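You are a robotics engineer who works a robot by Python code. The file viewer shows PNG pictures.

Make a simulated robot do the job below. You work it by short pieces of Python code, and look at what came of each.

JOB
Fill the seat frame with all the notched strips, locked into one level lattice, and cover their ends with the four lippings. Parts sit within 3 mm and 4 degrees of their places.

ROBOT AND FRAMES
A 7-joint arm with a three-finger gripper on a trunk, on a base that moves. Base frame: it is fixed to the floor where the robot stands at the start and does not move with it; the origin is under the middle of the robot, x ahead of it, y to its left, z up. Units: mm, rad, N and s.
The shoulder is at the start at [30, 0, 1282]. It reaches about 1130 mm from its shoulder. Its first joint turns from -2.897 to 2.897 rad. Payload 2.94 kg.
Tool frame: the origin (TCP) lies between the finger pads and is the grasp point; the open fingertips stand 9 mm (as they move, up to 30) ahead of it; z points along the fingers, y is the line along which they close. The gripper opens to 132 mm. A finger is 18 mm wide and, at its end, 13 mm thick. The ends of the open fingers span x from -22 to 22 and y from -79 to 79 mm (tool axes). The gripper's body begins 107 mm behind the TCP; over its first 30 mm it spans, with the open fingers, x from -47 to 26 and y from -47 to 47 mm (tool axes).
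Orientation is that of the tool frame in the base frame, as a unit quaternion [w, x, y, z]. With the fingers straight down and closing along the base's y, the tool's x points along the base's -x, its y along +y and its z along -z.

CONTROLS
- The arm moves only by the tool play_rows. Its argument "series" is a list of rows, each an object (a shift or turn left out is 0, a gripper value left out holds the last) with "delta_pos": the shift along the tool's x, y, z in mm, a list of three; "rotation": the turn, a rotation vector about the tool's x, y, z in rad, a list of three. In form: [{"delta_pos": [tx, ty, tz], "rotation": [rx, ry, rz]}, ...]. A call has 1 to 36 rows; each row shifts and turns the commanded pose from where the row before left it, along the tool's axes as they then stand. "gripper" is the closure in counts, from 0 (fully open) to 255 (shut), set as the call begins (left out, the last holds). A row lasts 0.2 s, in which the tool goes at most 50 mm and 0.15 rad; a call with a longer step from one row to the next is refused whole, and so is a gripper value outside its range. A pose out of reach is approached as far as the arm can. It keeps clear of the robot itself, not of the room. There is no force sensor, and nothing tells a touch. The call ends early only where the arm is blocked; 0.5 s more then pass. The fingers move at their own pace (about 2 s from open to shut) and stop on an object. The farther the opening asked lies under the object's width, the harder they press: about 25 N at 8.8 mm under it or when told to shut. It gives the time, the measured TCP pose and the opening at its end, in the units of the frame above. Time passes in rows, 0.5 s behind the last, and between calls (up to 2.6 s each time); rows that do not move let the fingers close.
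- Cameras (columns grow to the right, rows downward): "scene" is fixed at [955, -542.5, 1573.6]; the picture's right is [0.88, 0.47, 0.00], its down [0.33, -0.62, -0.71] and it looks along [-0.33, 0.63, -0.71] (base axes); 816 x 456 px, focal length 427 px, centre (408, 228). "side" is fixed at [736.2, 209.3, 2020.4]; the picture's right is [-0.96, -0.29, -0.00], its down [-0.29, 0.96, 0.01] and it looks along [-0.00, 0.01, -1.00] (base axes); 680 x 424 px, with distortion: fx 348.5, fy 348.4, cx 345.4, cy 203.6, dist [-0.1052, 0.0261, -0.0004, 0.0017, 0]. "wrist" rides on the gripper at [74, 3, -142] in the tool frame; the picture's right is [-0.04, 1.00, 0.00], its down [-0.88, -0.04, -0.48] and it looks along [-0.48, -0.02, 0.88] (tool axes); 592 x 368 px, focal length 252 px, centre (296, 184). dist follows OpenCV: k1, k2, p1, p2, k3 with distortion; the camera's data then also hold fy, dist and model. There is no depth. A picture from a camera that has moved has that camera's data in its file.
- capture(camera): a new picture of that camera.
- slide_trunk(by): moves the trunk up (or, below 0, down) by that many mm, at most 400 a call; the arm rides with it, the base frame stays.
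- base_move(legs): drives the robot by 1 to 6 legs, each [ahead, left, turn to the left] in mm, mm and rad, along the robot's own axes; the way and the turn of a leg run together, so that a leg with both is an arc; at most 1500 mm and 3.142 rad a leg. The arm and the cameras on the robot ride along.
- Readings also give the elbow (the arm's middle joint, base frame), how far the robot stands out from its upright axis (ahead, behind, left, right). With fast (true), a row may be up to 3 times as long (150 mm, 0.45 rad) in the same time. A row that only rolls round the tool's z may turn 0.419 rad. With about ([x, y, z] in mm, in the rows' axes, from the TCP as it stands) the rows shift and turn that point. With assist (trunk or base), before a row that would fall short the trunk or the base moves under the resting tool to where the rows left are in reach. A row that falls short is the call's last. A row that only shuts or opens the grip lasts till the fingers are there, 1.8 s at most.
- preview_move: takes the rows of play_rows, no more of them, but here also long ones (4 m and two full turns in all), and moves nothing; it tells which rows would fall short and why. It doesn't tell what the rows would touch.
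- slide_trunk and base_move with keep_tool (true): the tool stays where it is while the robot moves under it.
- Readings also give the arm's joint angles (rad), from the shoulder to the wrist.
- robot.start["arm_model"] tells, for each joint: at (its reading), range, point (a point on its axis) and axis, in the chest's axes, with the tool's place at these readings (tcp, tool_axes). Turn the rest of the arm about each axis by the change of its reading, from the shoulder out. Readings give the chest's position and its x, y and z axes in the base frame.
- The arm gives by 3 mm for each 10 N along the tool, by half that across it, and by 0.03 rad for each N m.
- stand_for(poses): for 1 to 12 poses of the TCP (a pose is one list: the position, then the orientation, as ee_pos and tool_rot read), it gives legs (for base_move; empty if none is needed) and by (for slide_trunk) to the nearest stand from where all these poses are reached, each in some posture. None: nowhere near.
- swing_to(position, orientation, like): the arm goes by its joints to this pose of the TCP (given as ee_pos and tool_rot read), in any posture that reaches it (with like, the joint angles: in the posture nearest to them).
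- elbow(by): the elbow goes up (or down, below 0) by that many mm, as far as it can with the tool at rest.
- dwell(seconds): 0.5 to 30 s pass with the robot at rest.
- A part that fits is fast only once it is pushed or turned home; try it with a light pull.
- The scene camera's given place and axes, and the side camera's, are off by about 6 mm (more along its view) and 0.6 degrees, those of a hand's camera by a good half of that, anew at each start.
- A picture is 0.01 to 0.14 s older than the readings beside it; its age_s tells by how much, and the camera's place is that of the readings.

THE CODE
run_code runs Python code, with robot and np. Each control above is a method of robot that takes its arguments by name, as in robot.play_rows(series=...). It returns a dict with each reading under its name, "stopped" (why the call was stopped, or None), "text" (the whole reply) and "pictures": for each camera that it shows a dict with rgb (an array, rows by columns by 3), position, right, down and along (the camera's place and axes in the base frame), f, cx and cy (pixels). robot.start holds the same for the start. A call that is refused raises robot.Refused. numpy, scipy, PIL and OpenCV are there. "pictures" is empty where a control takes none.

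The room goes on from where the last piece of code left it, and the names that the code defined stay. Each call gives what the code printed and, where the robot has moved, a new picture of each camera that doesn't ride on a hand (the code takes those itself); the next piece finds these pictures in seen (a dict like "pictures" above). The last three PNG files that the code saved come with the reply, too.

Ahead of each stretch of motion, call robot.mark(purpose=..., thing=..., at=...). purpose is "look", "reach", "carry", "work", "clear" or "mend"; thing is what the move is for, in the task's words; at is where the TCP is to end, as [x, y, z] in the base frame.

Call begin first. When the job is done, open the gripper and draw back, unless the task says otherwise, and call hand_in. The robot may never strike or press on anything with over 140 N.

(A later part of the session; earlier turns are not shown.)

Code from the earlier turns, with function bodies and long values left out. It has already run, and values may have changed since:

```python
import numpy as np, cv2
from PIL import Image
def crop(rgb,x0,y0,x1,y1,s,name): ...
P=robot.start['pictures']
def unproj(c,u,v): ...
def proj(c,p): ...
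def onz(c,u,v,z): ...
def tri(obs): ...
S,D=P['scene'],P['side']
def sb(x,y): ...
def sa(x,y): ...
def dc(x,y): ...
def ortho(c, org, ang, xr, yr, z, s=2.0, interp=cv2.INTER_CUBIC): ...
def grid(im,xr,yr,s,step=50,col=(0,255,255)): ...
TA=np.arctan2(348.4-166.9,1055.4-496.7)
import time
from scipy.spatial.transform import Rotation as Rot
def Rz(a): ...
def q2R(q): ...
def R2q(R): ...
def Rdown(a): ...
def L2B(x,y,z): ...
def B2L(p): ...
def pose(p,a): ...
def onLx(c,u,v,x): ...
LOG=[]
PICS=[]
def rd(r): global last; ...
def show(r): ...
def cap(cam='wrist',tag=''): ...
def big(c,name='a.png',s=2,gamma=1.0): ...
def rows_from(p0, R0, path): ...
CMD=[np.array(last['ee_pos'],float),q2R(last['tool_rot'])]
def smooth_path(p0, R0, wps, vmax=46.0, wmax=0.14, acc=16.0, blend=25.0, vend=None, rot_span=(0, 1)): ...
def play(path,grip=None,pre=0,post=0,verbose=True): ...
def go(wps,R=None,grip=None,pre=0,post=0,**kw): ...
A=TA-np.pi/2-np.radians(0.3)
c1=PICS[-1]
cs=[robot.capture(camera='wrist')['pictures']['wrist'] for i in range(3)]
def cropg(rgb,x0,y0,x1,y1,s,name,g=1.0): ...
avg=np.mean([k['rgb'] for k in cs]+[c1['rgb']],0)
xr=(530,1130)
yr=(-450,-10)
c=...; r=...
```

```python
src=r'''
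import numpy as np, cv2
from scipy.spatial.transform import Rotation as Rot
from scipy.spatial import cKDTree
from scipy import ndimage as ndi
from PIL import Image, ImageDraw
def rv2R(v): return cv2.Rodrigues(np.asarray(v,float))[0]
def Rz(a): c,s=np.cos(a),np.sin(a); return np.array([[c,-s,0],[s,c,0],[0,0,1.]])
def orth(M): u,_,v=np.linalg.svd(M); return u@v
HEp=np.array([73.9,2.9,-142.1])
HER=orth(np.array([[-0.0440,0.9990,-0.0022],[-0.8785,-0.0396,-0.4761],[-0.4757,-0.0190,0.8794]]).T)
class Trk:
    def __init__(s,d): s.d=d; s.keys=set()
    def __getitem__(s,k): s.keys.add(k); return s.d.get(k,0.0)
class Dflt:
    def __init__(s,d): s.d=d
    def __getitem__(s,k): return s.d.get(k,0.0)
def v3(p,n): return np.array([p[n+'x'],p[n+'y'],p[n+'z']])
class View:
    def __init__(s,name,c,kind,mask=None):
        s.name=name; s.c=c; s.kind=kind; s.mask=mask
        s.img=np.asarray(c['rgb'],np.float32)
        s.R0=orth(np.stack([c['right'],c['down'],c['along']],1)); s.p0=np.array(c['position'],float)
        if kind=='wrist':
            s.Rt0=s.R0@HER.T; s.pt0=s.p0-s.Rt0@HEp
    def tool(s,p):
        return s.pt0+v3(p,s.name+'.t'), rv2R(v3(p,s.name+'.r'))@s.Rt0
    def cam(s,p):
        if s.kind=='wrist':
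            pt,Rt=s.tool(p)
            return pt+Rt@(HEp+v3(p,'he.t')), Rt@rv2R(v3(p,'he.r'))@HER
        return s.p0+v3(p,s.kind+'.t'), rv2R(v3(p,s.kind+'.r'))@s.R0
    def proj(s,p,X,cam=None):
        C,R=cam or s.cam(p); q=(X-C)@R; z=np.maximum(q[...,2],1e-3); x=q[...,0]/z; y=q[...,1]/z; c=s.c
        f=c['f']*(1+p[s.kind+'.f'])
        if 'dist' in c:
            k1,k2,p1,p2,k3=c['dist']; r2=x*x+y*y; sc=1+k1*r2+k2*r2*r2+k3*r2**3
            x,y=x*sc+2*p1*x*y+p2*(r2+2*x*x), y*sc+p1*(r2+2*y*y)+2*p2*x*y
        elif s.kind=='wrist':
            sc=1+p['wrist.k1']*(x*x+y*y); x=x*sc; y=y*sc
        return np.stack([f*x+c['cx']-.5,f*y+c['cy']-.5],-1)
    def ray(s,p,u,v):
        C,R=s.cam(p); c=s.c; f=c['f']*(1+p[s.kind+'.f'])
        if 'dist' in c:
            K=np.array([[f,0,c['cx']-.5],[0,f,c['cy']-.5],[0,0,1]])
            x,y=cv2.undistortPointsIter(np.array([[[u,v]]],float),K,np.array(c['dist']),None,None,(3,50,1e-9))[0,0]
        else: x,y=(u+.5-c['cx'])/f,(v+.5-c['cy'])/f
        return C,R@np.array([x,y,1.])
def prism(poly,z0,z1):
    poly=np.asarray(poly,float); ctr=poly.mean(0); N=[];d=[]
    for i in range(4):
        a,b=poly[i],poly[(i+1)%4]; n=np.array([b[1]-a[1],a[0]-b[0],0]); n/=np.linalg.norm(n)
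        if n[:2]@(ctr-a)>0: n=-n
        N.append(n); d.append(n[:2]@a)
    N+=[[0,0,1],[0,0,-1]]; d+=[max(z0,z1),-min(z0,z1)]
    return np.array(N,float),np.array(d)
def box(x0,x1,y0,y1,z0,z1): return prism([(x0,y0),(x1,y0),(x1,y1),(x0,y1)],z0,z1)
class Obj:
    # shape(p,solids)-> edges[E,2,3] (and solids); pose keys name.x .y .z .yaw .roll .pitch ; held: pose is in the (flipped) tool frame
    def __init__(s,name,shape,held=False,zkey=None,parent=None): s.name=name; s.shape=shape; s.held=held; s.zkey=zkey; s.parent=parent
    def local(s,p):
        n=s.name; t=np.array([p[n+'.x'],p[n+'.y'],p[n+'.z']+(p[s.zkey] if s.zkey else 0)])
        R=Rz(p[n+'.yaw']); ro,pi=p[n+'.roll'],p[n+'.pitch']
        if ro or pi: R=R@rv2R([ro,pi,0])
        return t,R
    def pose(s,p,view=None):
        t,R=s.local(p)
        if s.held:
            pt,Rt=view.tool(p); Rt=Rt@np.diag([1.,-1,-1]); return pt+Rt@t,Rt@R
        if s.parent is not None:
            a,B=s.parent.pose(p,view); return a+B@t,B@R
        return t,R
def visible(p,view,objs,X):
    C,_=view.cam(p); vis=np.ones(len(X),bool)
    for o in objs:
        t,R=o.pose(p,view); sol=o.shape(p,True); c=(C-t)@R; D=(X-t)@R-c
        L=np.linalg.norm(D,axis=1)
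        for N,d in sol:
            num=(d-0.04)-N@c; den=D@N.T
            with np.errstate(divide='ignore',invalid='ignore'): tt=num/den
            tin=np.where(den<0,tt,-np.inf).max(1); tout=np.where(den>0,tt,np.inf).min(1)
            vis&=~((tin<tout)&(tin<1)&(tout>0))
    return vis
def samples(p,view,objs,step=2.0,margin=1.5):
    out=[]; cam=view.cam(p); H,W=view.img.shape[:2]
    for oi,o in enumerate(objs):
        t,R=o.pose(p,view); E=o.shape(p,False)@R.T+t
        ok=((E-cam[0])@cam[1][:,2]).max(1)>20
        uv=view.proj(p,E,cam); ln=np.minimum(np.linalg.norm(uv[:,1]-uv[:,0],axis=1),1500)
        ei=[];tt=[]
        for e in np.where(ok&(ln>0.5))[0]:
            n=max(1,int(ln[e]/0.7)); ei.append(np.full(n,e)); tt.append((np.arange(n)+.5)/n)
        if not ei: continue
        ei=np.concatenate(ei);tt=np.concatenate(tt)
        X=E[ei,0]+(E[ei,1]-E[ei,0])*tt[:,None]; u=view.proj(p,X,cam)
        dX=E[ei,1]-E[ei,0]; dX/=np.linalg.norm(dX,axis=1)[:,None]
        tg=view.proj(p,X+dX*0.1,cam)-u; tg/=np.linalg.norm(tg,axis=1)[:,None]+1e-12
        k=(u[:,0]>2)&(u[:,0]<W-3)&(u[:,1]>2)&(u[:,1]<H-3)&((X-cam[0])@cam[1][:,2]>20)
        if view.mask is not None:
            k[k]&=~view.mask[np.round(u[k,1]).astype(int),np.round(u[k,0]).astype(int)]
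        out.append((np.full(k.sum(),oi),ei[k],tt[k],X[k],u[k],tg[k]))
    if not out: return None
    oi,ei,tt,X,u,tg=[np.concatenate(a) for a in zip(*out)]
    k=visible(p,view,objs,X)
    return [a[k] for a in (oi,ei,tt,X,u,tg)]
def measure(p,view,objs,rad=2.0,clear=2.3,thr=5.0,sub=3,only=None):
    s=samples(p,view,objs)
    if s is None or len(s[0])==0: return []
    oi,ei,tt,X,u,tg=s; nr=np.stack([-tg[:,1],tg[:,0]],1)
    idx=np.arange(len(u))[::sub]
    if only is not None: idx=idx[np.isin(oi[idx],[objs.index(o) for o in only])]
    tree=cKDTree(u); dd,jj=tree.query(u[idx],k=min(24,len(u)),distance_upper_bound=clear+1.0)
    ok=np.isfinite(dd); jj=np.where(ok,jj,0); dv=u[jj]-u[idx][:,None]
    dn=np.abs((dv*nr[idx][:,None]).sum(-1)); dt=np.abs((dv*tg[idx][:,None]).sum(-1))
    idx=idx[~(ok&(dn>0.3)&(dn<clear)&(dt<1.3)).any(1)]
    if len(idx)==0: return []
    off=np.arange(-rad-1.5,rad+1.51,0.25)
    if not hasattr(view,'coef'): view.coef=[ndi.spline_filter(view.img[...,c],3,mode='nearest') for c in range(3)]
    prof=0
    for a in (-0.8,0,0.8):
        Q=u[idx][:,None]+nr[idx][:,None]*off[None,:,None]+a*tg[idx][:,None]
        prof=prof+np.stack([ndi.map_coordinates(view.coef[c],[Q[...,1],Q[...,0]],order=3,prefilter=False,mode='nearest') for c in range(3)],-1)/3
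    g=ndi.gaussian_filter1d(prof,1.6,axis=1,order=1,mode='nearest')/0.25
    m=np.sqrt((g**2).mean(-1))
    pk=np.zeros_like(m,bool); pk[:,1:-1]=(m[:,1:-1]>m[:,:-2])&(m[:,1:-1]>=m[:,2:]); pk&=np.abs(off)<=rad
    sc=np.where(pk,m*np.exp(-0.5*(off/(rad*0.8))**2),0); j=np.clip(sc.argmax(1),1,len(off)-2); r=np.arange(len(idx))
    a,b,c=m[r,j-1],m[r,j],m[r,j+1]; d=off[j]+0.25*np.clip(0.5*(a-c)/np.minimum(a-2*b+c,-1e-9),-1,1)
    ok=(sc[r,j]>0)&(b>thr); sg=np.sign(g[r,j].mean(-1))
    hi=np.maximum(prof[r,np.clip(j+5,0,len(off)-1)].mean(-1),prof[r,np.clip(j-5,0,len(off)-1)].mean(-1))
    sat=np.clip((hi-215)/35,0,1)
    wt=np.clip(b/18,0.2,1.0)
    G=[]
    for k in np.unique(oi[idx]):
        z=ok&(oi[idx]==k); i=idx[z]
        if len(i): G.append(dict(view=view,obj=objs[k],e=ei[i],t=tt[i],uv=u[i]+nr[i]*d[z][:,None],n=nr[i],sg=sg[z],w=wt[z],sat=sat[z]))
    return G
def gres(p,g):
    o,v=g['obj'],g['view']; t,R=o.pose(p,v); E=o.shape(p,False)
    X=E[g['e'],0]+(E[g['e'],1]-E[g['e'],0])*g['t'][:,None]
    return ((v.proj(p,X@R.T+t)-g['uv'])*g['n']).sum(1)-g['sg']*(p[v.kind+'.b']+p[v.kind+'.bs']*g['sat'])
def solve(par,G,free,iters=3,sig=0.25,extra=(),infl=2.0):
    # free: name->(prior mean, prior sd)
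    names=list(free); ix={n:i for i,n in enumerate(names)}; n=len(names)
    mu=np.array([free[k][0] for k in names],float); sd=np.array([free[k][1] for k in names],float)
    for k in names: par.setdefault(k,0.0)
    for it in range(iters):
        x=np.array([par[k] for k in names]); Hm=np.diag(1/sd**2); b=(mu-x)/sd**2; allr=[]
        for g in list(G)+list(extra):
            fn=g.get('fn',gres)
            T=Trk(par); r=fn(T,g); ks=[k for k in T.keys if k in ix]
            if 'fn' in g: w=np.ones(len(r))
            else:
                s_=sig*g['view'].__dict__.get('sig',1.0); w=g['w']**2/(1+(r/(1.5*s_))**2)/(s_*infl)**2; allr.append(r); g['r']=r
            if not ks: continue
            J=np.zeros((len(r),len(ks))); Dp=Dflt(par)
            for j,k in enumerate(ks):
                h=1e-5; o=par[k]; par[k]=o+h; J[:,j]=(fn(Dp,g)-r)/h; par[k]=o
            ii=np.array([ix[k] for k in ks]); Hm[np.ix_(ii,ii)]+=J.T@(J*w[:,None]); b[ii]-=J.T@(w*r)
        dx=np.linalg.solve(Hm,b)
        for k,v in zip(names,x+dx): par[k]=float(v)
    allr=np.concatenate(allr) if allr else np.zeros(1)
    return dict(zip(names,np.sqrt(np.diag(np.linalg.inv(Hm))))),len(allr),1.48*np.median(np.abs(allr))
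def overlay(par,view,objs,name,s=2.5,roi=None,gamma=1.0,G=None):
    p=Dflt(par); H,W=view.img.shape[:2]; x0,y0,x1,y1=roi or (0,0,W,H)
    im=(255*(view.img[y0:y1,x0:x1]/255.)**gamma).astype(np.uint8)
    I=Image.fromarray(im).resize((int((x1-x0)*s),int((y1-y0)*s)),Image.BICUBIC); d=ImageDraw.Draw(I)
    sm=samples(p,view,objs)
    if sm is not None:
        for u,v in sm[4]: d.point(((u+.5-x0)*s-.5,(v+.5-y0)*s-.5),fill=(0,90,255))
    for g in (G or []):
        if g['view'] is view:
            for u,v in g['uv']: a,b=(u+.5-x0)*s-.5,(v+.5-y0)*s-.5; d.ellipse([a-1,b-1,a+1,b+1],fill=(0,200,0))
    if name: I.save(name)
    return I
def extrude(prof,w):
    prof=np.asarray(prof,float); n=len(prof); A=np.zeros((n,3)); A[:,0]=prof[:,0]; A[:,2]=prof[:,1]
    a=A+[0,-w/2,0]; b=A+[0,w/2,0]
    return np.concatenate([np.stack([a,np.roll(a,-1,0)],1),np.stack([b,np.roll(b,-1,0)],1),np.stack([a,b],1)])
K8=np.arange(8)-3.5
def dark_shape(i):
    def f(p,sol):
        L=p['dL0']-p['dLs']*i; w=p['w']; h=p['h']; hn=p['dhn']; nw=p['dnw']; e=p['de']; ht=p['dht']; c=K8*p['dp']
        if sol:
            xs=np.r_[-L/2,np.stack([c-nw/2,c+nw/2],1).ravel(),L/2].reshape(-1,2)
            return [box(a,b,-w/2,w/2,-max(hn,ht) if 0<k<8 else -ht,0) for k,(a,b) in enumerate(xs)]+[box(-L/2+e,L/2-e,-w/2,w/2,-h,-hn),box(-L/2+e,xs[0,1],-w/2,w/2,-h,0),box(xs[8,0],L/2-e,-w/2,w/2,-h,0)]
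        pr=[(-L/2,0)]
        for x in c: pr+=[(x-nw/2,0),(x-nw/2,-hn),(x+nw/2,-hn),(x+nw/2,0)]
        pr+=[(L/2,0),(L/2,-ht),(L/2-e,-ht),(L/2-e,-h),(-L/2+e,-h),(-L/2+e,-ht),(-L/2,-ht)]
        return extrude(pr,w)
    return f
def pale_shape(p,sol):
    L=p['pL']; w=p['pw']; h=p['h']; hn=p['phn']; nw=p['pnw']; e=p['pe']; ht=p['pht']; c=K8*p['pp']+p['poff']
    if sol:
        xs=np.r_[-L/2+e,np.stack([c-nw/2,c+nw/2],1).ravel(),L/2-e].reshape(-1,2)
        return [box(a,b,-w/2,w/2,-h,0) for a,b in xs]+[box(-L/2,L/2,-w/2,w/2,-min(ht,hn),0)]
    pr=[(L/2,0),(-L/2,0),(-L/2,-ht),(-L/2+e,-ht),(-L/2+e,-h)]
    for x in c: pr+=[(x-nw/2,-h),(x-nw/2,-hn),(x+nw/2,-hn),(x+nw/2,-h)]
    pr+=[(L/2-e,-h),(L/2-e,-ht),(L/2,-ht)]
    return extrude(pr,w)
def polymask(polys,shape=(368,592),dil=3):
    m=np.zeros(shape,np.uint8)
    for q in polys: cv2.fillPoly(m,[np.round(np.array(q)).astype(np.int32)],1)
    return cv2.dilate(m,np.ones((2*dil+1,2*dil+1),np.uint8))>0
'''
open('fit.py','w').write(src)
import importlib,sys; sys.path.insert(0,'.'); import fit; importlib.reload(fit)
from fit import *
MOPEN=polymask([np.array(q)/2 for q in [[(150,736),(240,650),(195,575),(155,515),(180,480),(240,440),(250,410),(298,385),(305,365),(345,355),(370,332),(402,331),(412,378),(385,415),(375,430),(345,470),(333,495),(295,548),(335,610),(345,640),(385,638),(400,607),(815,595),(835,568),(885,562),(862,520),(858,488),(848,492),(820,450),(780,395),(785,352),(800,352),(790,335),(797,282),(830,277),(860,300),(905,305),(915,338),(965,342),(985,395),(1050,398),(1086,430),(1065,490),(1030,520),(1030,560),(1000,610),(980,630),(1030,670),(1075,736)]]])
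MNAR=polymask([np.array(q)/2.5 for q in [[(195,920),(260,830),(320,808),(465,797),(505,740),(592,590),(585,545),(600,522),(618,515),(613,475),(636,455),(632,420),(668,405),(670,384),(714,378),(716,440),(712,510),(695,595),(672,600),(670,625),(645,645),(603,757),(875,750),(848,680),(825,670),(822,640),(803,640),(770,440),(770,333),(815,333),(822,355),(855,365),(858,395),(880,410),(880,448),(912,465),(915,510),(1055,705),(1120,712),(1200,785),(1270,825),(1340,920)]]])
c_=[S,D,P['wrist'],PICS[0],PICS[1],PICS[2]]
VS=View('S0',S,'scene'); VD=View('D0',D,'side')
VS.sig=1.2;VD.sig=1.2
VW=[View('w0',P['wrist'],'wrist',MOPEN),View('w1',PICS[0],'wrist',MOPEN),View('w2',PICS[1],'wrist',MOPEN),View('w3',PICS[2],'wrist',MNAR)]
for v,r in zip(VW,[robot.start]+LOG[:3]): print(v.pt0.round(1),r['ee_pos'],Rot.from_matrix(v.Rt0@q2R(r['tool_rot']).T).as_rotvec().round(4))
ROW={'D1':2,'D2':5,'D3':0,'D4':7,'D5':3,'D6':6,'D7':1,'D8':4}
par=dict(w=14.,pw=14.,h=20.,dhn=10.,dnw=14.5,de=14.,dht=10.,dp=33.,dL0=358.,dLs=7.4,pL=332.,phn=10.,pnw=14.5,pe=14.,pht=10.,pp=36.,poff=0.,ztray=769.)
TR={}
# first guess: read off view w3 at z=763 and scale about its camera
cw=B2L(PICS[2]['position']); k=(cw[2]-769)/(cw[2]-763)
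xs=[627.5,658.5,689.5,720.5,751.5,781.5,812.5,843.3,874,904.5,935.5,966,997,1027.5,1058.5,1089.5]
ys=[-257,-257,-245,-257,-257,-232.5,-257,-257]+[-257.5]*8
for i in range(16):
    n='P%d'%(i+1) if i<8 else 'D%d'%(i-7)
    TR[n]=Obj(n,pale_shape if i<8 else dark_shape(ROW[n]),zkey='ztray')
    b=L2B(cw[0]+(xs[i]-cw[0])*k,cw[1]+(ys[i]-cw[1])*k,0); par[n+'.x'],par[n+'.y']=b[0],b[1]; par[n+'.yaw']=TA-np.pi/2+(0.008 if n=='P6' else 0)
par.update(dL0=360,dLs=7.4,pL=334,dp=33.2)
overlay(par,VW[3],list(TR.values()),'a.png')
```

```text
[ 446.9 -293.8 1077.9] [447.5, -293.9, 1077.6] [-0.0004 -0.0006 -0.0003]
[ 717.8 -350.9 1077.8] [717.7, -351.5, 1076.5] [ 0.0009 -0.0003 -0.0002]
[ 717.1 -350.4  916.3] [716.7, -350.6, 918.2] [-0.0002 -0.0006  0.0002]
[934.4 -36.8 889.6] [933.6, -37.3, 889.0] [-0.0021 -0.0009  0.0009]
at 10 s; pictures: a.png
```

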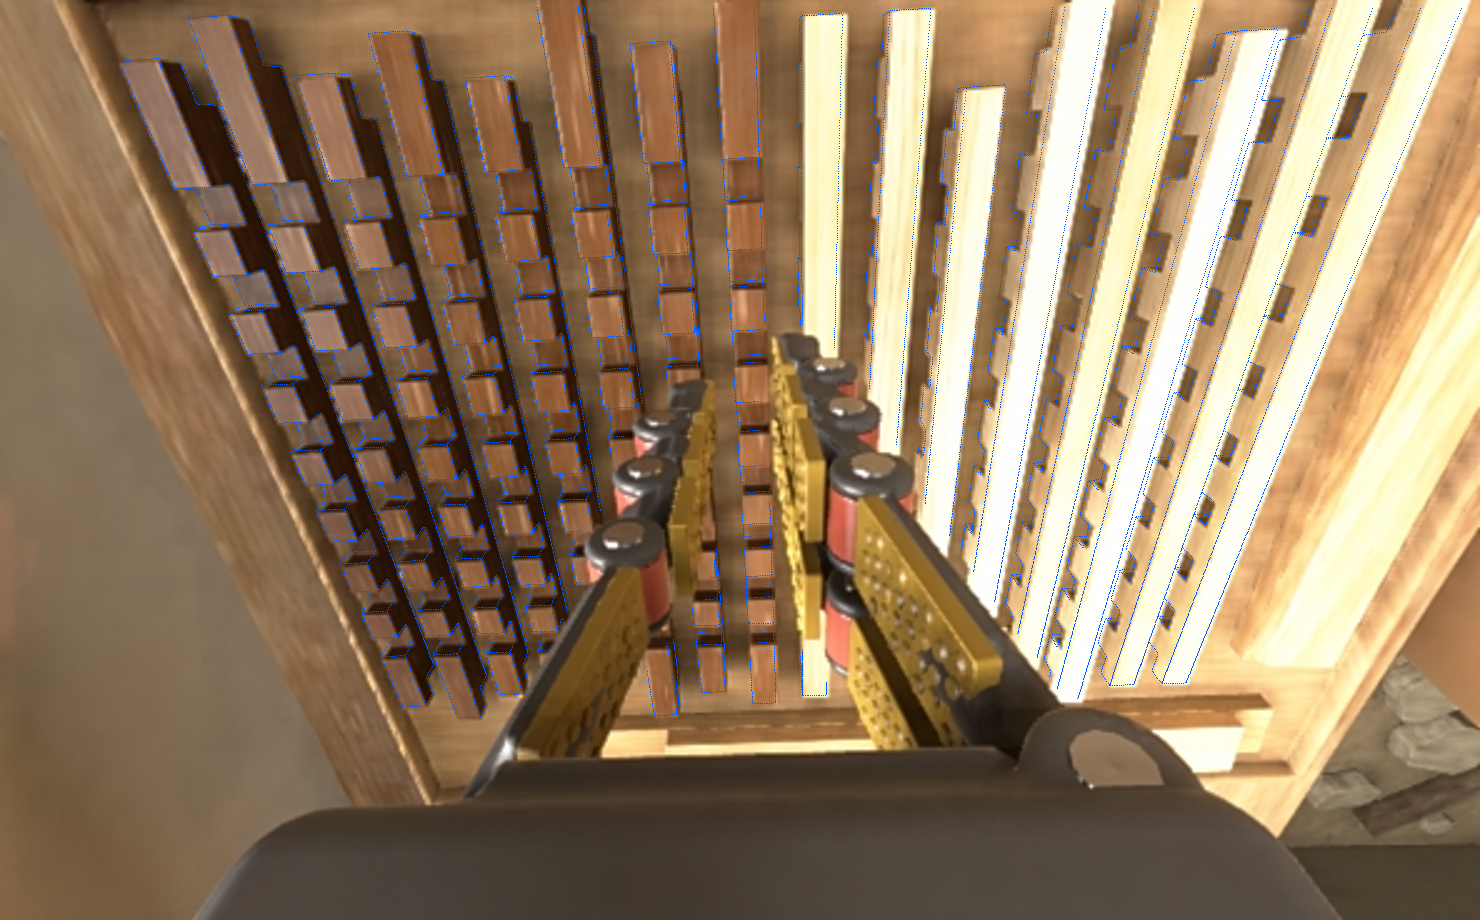

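```python
t0=time.time()
objs=list(TR.values())
def FR(keys,sd): return {k:(par.get(k,0.0),sd) for k in keys}
def Z(keys,sd): return {k:(0.0,sd) for k in keys}
xyz=lambda n:[n+a for a in 'xyz']
SH=['w','pw','h','dhn','dnw','de','dht','dp','dL0','dLs','pL','phn','pnw','pe','pht','pp','poff']
def trayfree(names): 
    f={}
    for n in names: f.update(FR([n+'.x',n+'.y'],5)); f.update(FR([n+'.yaw'],0.03))
    return f
for rad in (2.5,1.8,1.3,1.2):
    G=measure(Dflt(par),VW[3],objs,rad=rad)
    free={**FR(SH,3),**trayfree(TR),**Z(['he.rx','he.ry'],0.02),**Z(['wrist.b','wrist.bs'],0.5)}
    sd,n,s=solve(par,G,free,iters=2); print(n,round(s,3),time.time()-t0)
print({k:round(par[k],2) for k in SH+['wrist.b','wrist.bs']}); print({k:round(par[k],4) for k in ['he.rx','he.ry']})
for n in TR: print(n,B2L([par[n+'.x'],par[n+'.y'],0]).round(2),np.degrees(par[n+'.yaw']).round(2))
overlay(par,VW[3],objs,'a.png',s=5,roi=(30,0,330,200),gamma=0.7)
overlay(par,VW[3],objs,'b.png',s=5,roi=(292,0,592,200),gamma=1.3)
```

```text
4075 0.186 1.650881290435791
4106 0.148 3.131950616836548
4215 0.134 4.4500250816345215
4237 0.134 5.842344045639038
{'w': 14.38, 'pw': 14.09, 'h': 20.46, 'dhn': 10.39, 'dnw': 15.78, 'de': 13.22, 'dht': 10.35, 'dp': 33.37, 'dL0': 362.2, 'dLs': 7.59, 'pL': 333.95, 'phn': 9.85, 'pnw': 15.55, 'pe': 12.6, 'pht': 9.91, 'pp': 36.36, 'poff': -0.0, 'wrist.b': 0.16, 'wrist.bs': 0.27}
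{'he.rx': 0.002, 'he.ry': -0.0004}
P1 [ 632.88 -259.67    0.  ] -72.1
P2 [ 662.82 -259.63    0.  ] -72.06
P3 [ 691.58 -247.93    0.  ] -72.14
P4 [ 722.89 -259.73    0.  ] -72.07
P5 [ 753.04 -259.71    0.  ] -72.09
P6 [ 784.81 -235.15    0.  ] -71.49
P7 [ 813.33 -259.77    0.  ] -72.07
P8 [ 843.53 -259.79    0.  ] -72.12
D1 [ 873.84 -259.53    0.  ] -72.01
D2 [ 903.99 -259.41    0.  ] -72.01
D3 [ 934.09 -259.42    0.  ] -72.03
D4 [ 964.42 -259.42    0.  ] -72.03
D5 [ 994.72 -259.47    0.  ] -72.03
D6 [1025.07 -259.4     0.  ] -72.04
D7 [1055.4  -259.37    0.  ] -72.02
D8 [1085.77 -259.32    0.  ] -72.02
at 10 s; pictures: a.png, b.png
```

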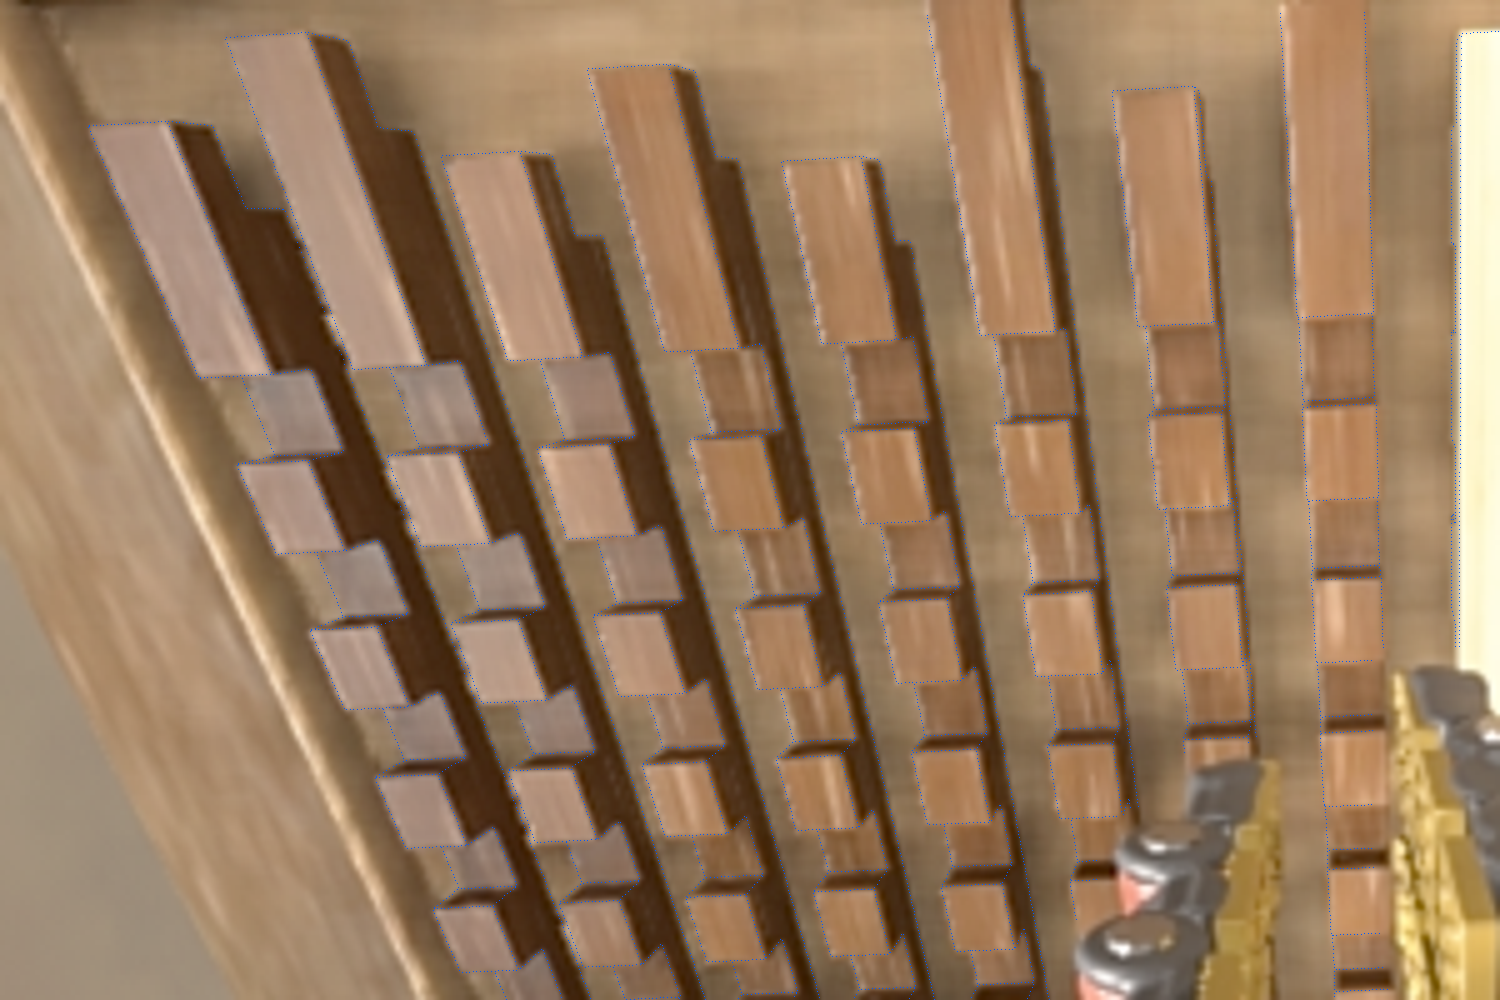

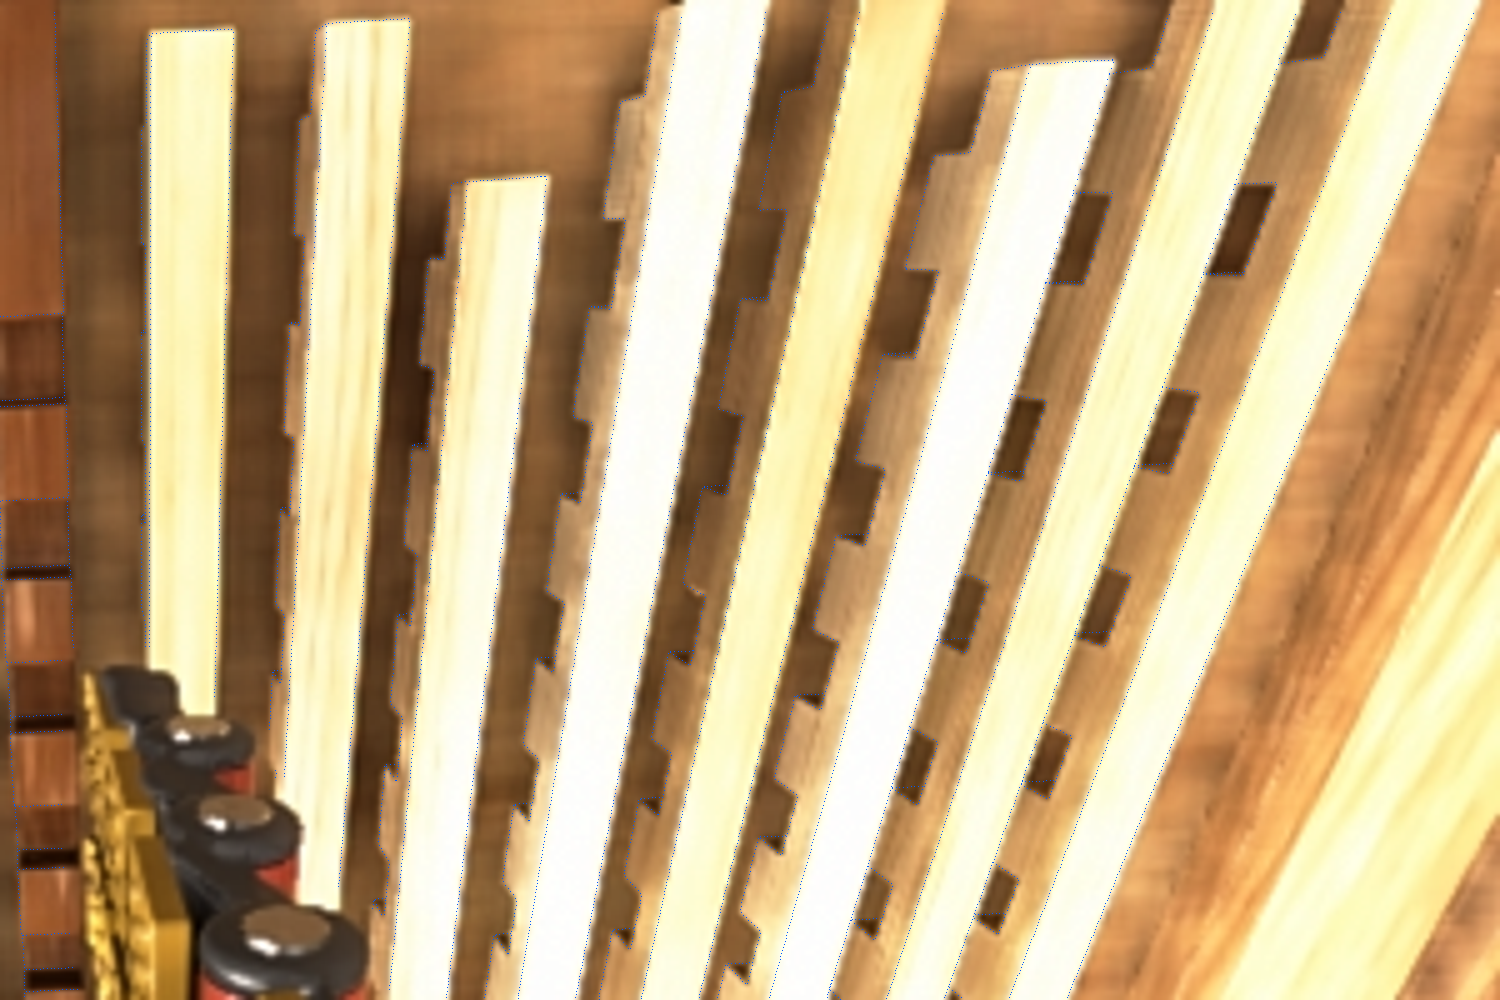

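```python
def coarse(view,objs,rng=14,keys=None):
    p=Dflt(par); s=samples(p,view,objs); u,tg=s[4][::2],s[5][::2]; nr=np.stack([-tg[:,1],tg[:,0]],1)
    g=cv2.GaussianBlur(view.img.mean(2),(0,0),1.0); gx,gy=cv2.Sobel(g,cv2.CV_32F,1,0),cv2.Sobel(g,cv2.CV_32F,0,1)
    best=[]
    for dx in range(-rng,rng+1):
        for dy in range(-rng,rng+1):
            q=np.round(u+[dx,dy]).astype(int); q[:,0]=q[:,0].clip(0,g.shape[1]-1); q[:,1]=q[:,1].clip(0,g.shape[0]-1)
            best.append((np.sqrt(np.abs(gx[q[:,1],q[:,0]]*nr[:,0]+gy[q[:,1],q[:,0]]*nr[:,1])).mean(),dx,dy))
    return sorted(best)[::-1][:5]
for v in VW[:3]+[VS,VD]:
    print(v.name,[(round(a,1),b,c) for a,b,c in coarse(v,objs,10)])
overlay(par,VW[1],objs,'a.png',s=4,roi=(330,0,592,300))
overlay(par,VW[2],objs,'b.png',s=4,roi=(330,50,592,350))
overlay(par,VW[0],objs,'c.png',s=6,roi=(300,120,560,320))
```

```text
w0 [(np.float64(14.8), 5, 0), (np.float64(14.8), 6, 0), (np.float64(14.7), 3, 1), (np.float64(14.7), 2, 1), (np.float64(14.6), -2, 2)]
w1 [(np.float64(12.8), -4, -5), (np.float64(12.8), -5, -5), (np.float64(12.7), -2, -6), (np.float64(12.7), -3, -6), (np.float64(12.7), -8, -4)]
w2 [(np.float64(11.5), 10, -2), (np.float64(11.4), 3, 0), (np.float64(11.3), 2, 0), (np.float64(11.3), 9, -2), (np.float64(11.2), 4, 0)]
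S0 [(np.float64(11.9), 2, 3), (np.float64(11.8), 2, 2), (np.float64(11.5), 2, 4), (np.float64(11.4), 2, 5), (np.float64(11.3), 2, 1)]
D0 [(np.float64(10.5), 3, 0), (np.float64(10.5), 3, 4), (np.float64(10.5), 3, 1), (np.float64(10.5), 3, 3), (np.float64(10.5), 3, 5)]
at 10 s; pictures: a.png, b.png, c.png
```

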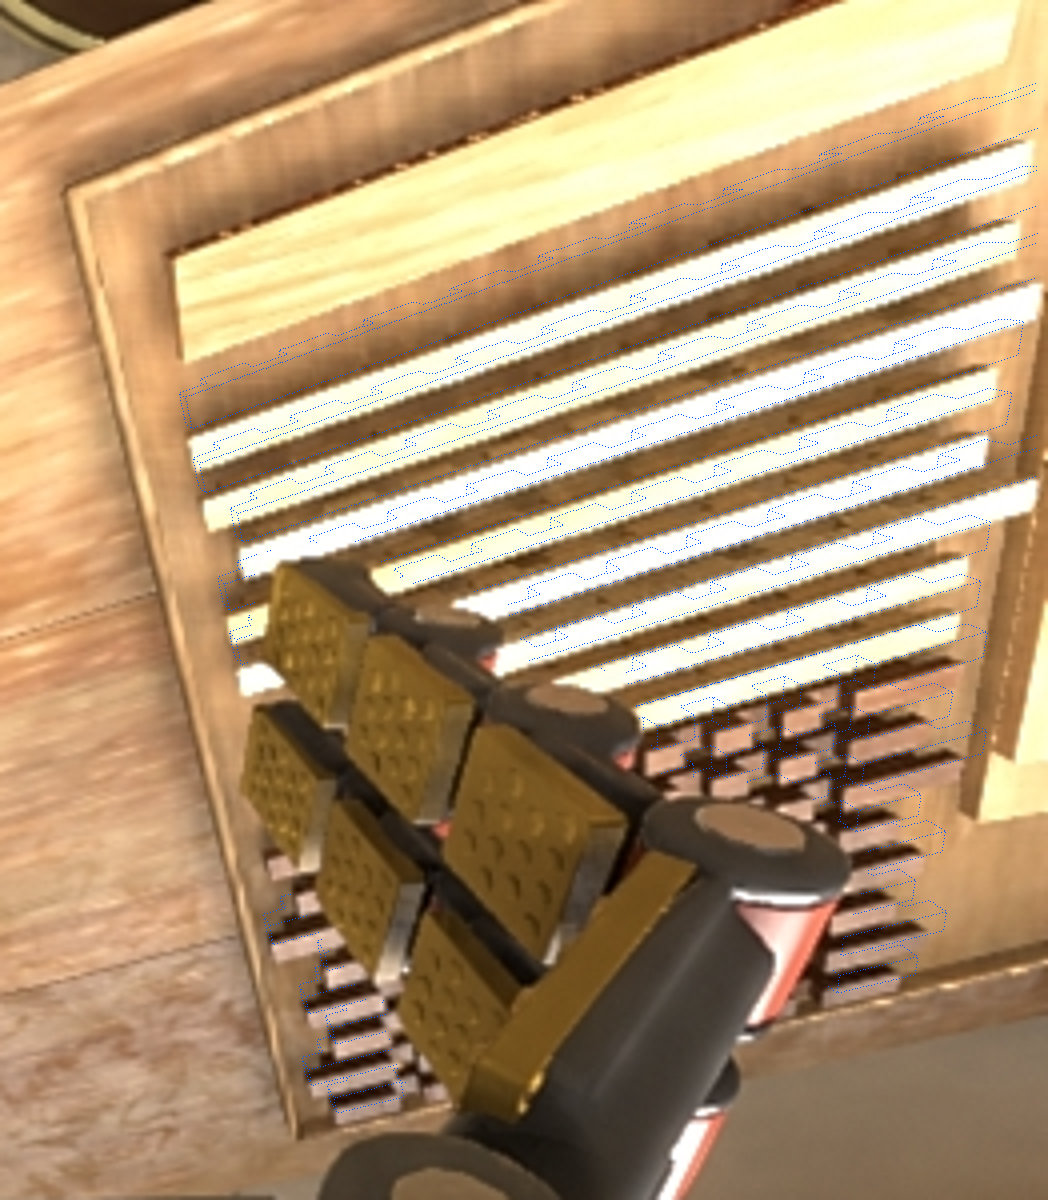

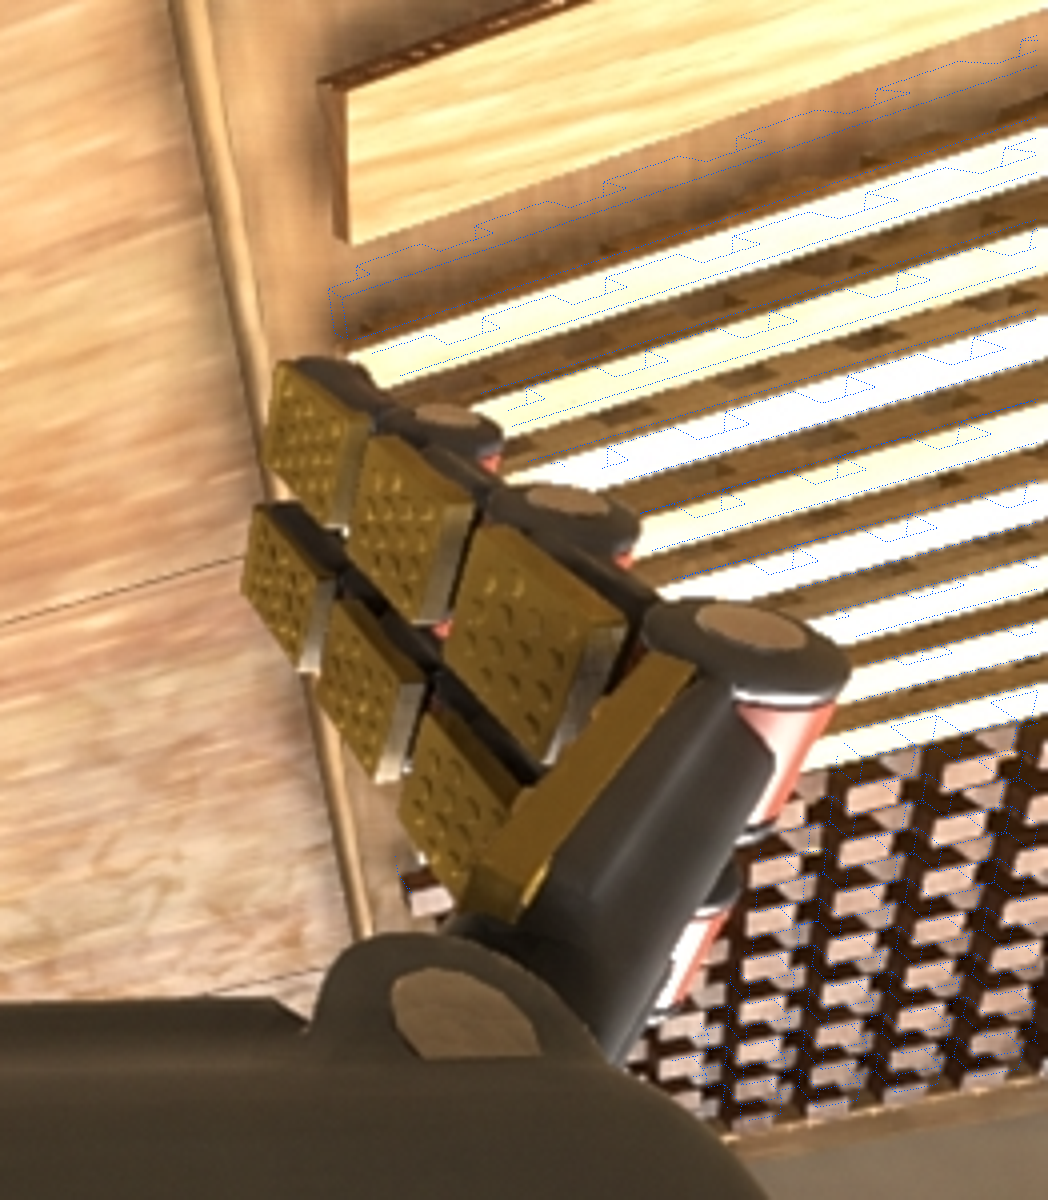

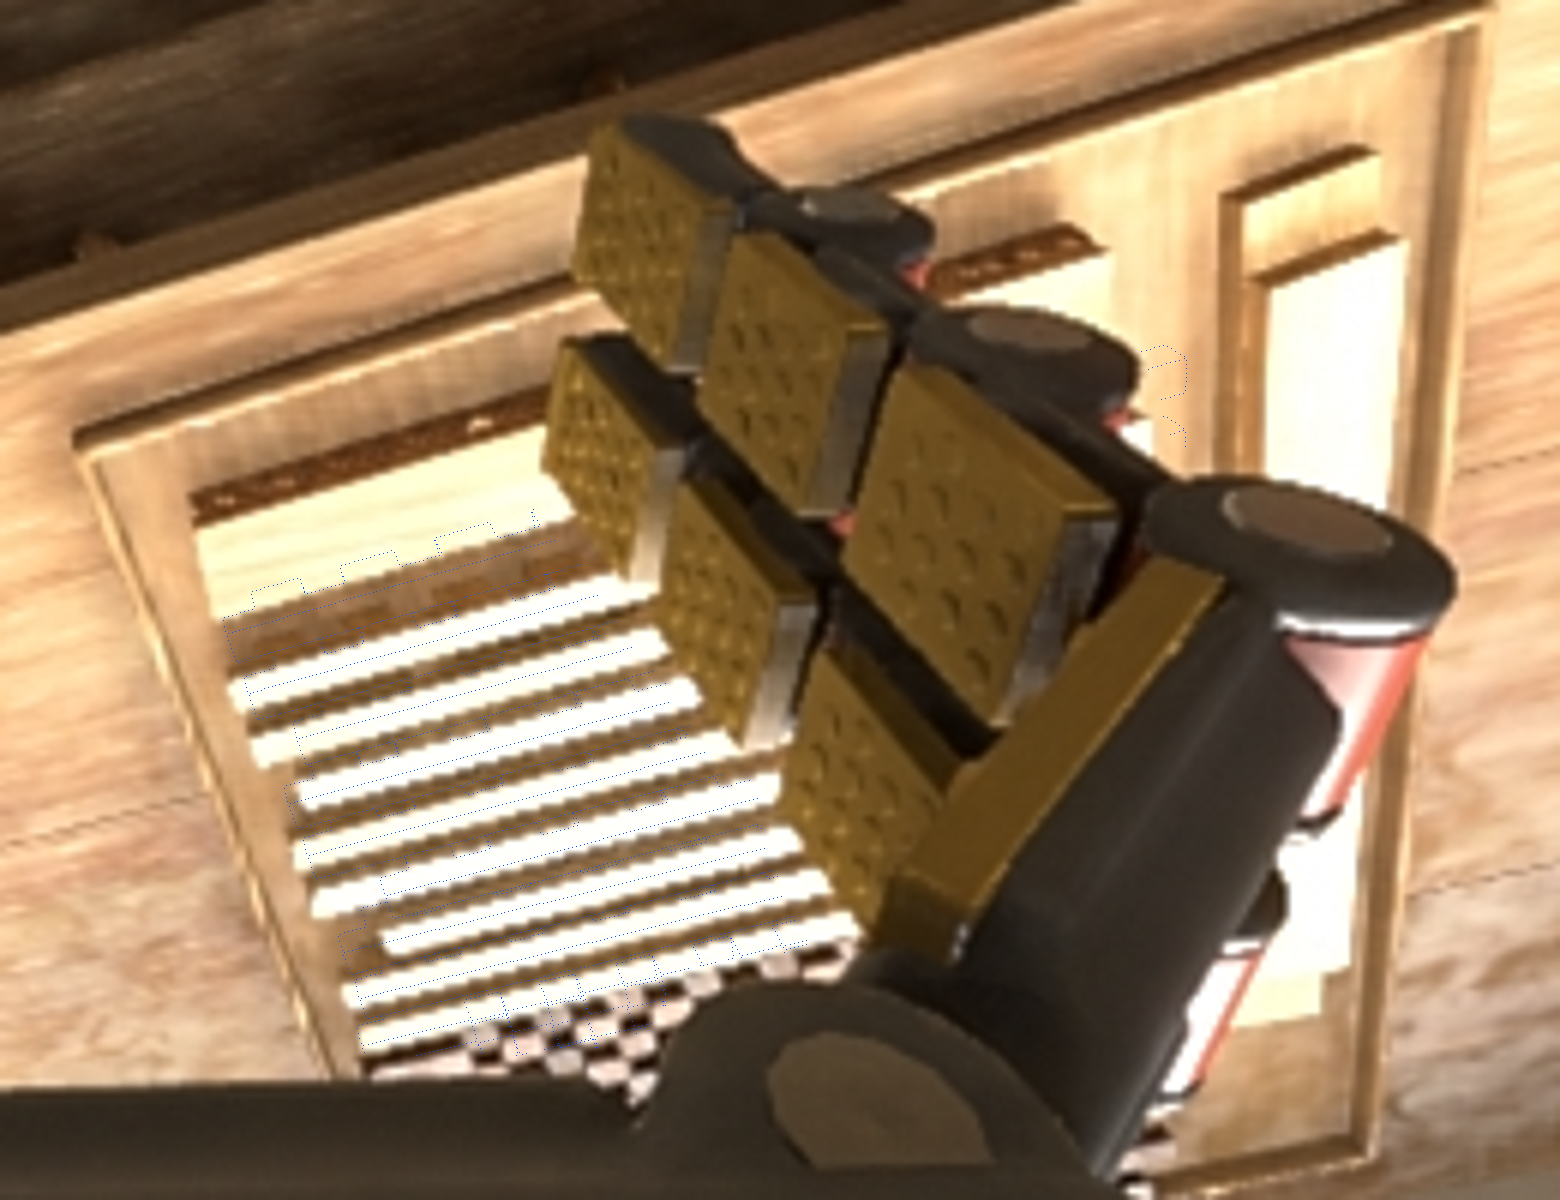

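```python
def ptobs(view,obj,fnX,uv,sd=0.7):
    def fn(p,g):
        t,R=obj.pose(p,view); return (view.proj(p,t+R@np.array(fnX(p)))-np.array(uv))/sd
    return dict(fn=fn)
def pc(e,s): return lambda p:[e*p['pL']/2,s*7,0]
def dcn(n,e,s): return lambda p:[e*(p['dL0']-ROW[n]*p['dLs'])/2,s*7,0]
f1=lambda x,y:(330+x/4-.5,y/4-.5); f2=lambda x,y:(330+x/4-.5,50+y/4-.5); f0=lambda x,y:(300+x/6-.5,120+y/6-.5)
ex=[ptobs(VW[1],TR['P1'],pc(1,-1),f1(188,441)),ptobs(VW[1],TR['P1'],pc(-1,-1),f1(1030,141)),ptobs(VW[1],TR['P8'],pc(-1,-1),f1(960,612)),ptobs(VW[1],TR['D8'],dcn('D8',-1,1),f1(898,990)),ptobs(VW[1],TR['D8'],dcn('D8',1,1),f1(338,1118))]
solve(par,[],{**Z(xyz('w1.t'),15),**Z(xyz('w1.r'),0.003)},extra=ex)
print(v3(Dflt(par),'w1.t').round(1),v3(Dflt(par),'w1.r').round(4))
for a in 'xyz':
    for n in ('w0','w2'): par[n+'.t'+a]=par['w1.t'+a]; par[n+'.r'+a]=par['w1.r'+a]
ex=[ptobs(VS,TR['P1'],pc(1,0),sa(285,706)[1:]),ptobs(VS,TR['P8'],pc(1,0),sa(710,777)[1:]),ptobs(VS,TR['P8'],pc(-1,0),sa(725,258)[1:]),ptobs(VS,TR['P1'],pc(-1,0),sa(390,214)[1:]),ptobs(VS,TR['D8'],dcn('D8',-1,0),sa(1128,316)[1:]),
    ptobs(VD,TR['P1'],pc(1,0),dc(592,80)[1:]),ptobs(VD,TR['P8'],pc(1,0),dc(365,84)[1:]),ptobs(VD,TR['P8'],pc(-1,0),dc(370,443)[1:]),ptobs(VD,TR['P1'],pc(-1,0),dc(599,439)[1:])]
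solve(par,[],{**Z(xyz('scene.t')+xyz('side.t'),8),**Z(xyz('scene.r')+xyz('side.r'),0.01)},extra=ex)
for v in VW[:3]+[VS,VD]:
    n=v.name if v.kind=='wrist' else v.kind
    for rad in (2.5,2,1.5,1.2):
        G=measure(Dflt(par),v,objs,rad=rad,clear=2.0)
        sd,k,s=solve(par,G,{**Z(xyz(n+'.t'),15),**Z(xyz(n+'.r'),0.01),**Z([v.kind+'.b',v.kind+'.bs'] if v.kind!='wrist' else [],0.5)},iters=2)
    print(n,k,round(s,3),B2L(v3(Dflt(par),n+'.t')).round(1),B2L(v3(Dflt(par),n+'.r')).round(4),[round(sd[a],2) for a in xyz(n+'.t')])
overlay(par,VW[1],objs,'a.png',s=4,roi=(330,0,592,300))
overlay(par,VW[2],objs,'b.png',s=4,roi=(330,50,592,350))
overlay(par,VS,objs,'c.png',s=5,roi=(370,240,650,430))
```

```text
[-20.3  -6.2   9.9] [-0.0014 -0.0009 -0.0015]
w0 438 0.477 [-11.1   3.1   1.1] [ 0.0065 -0.0044  0.0014] [np.float64(1.72), np.float64(2.78), np.float64(4.41)]
w1 1497 0.119 [-22.2   2.8   3.3] [ 0.0009 -0.0071 -0.002 ] [np.float64(0.45), np.float64(0.6), np.float64(0.67)]
w2 999 0.243 [-21.1   7.8  -3.9] [-0.0085 -0.027  -0.006 ] [np.float64(0.43), np.float64(0.63), np.float64(0.56)]
scene 1608 0.18 [-11.5  -8.7   4.4] [ 0.0087 -0.0063 -0.001 ] [np.float64(1.17), np.float64(0.9), np.float64(0.76)]
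side 926 0.218 [-12.1   9.3  33.2] [-0.0041 -0.0054  0.0014] [np.float64(6.85), np.float64(7.68), np.float64(1.97)]
at 10 s; pictures: a.png, b.png, c.png
```

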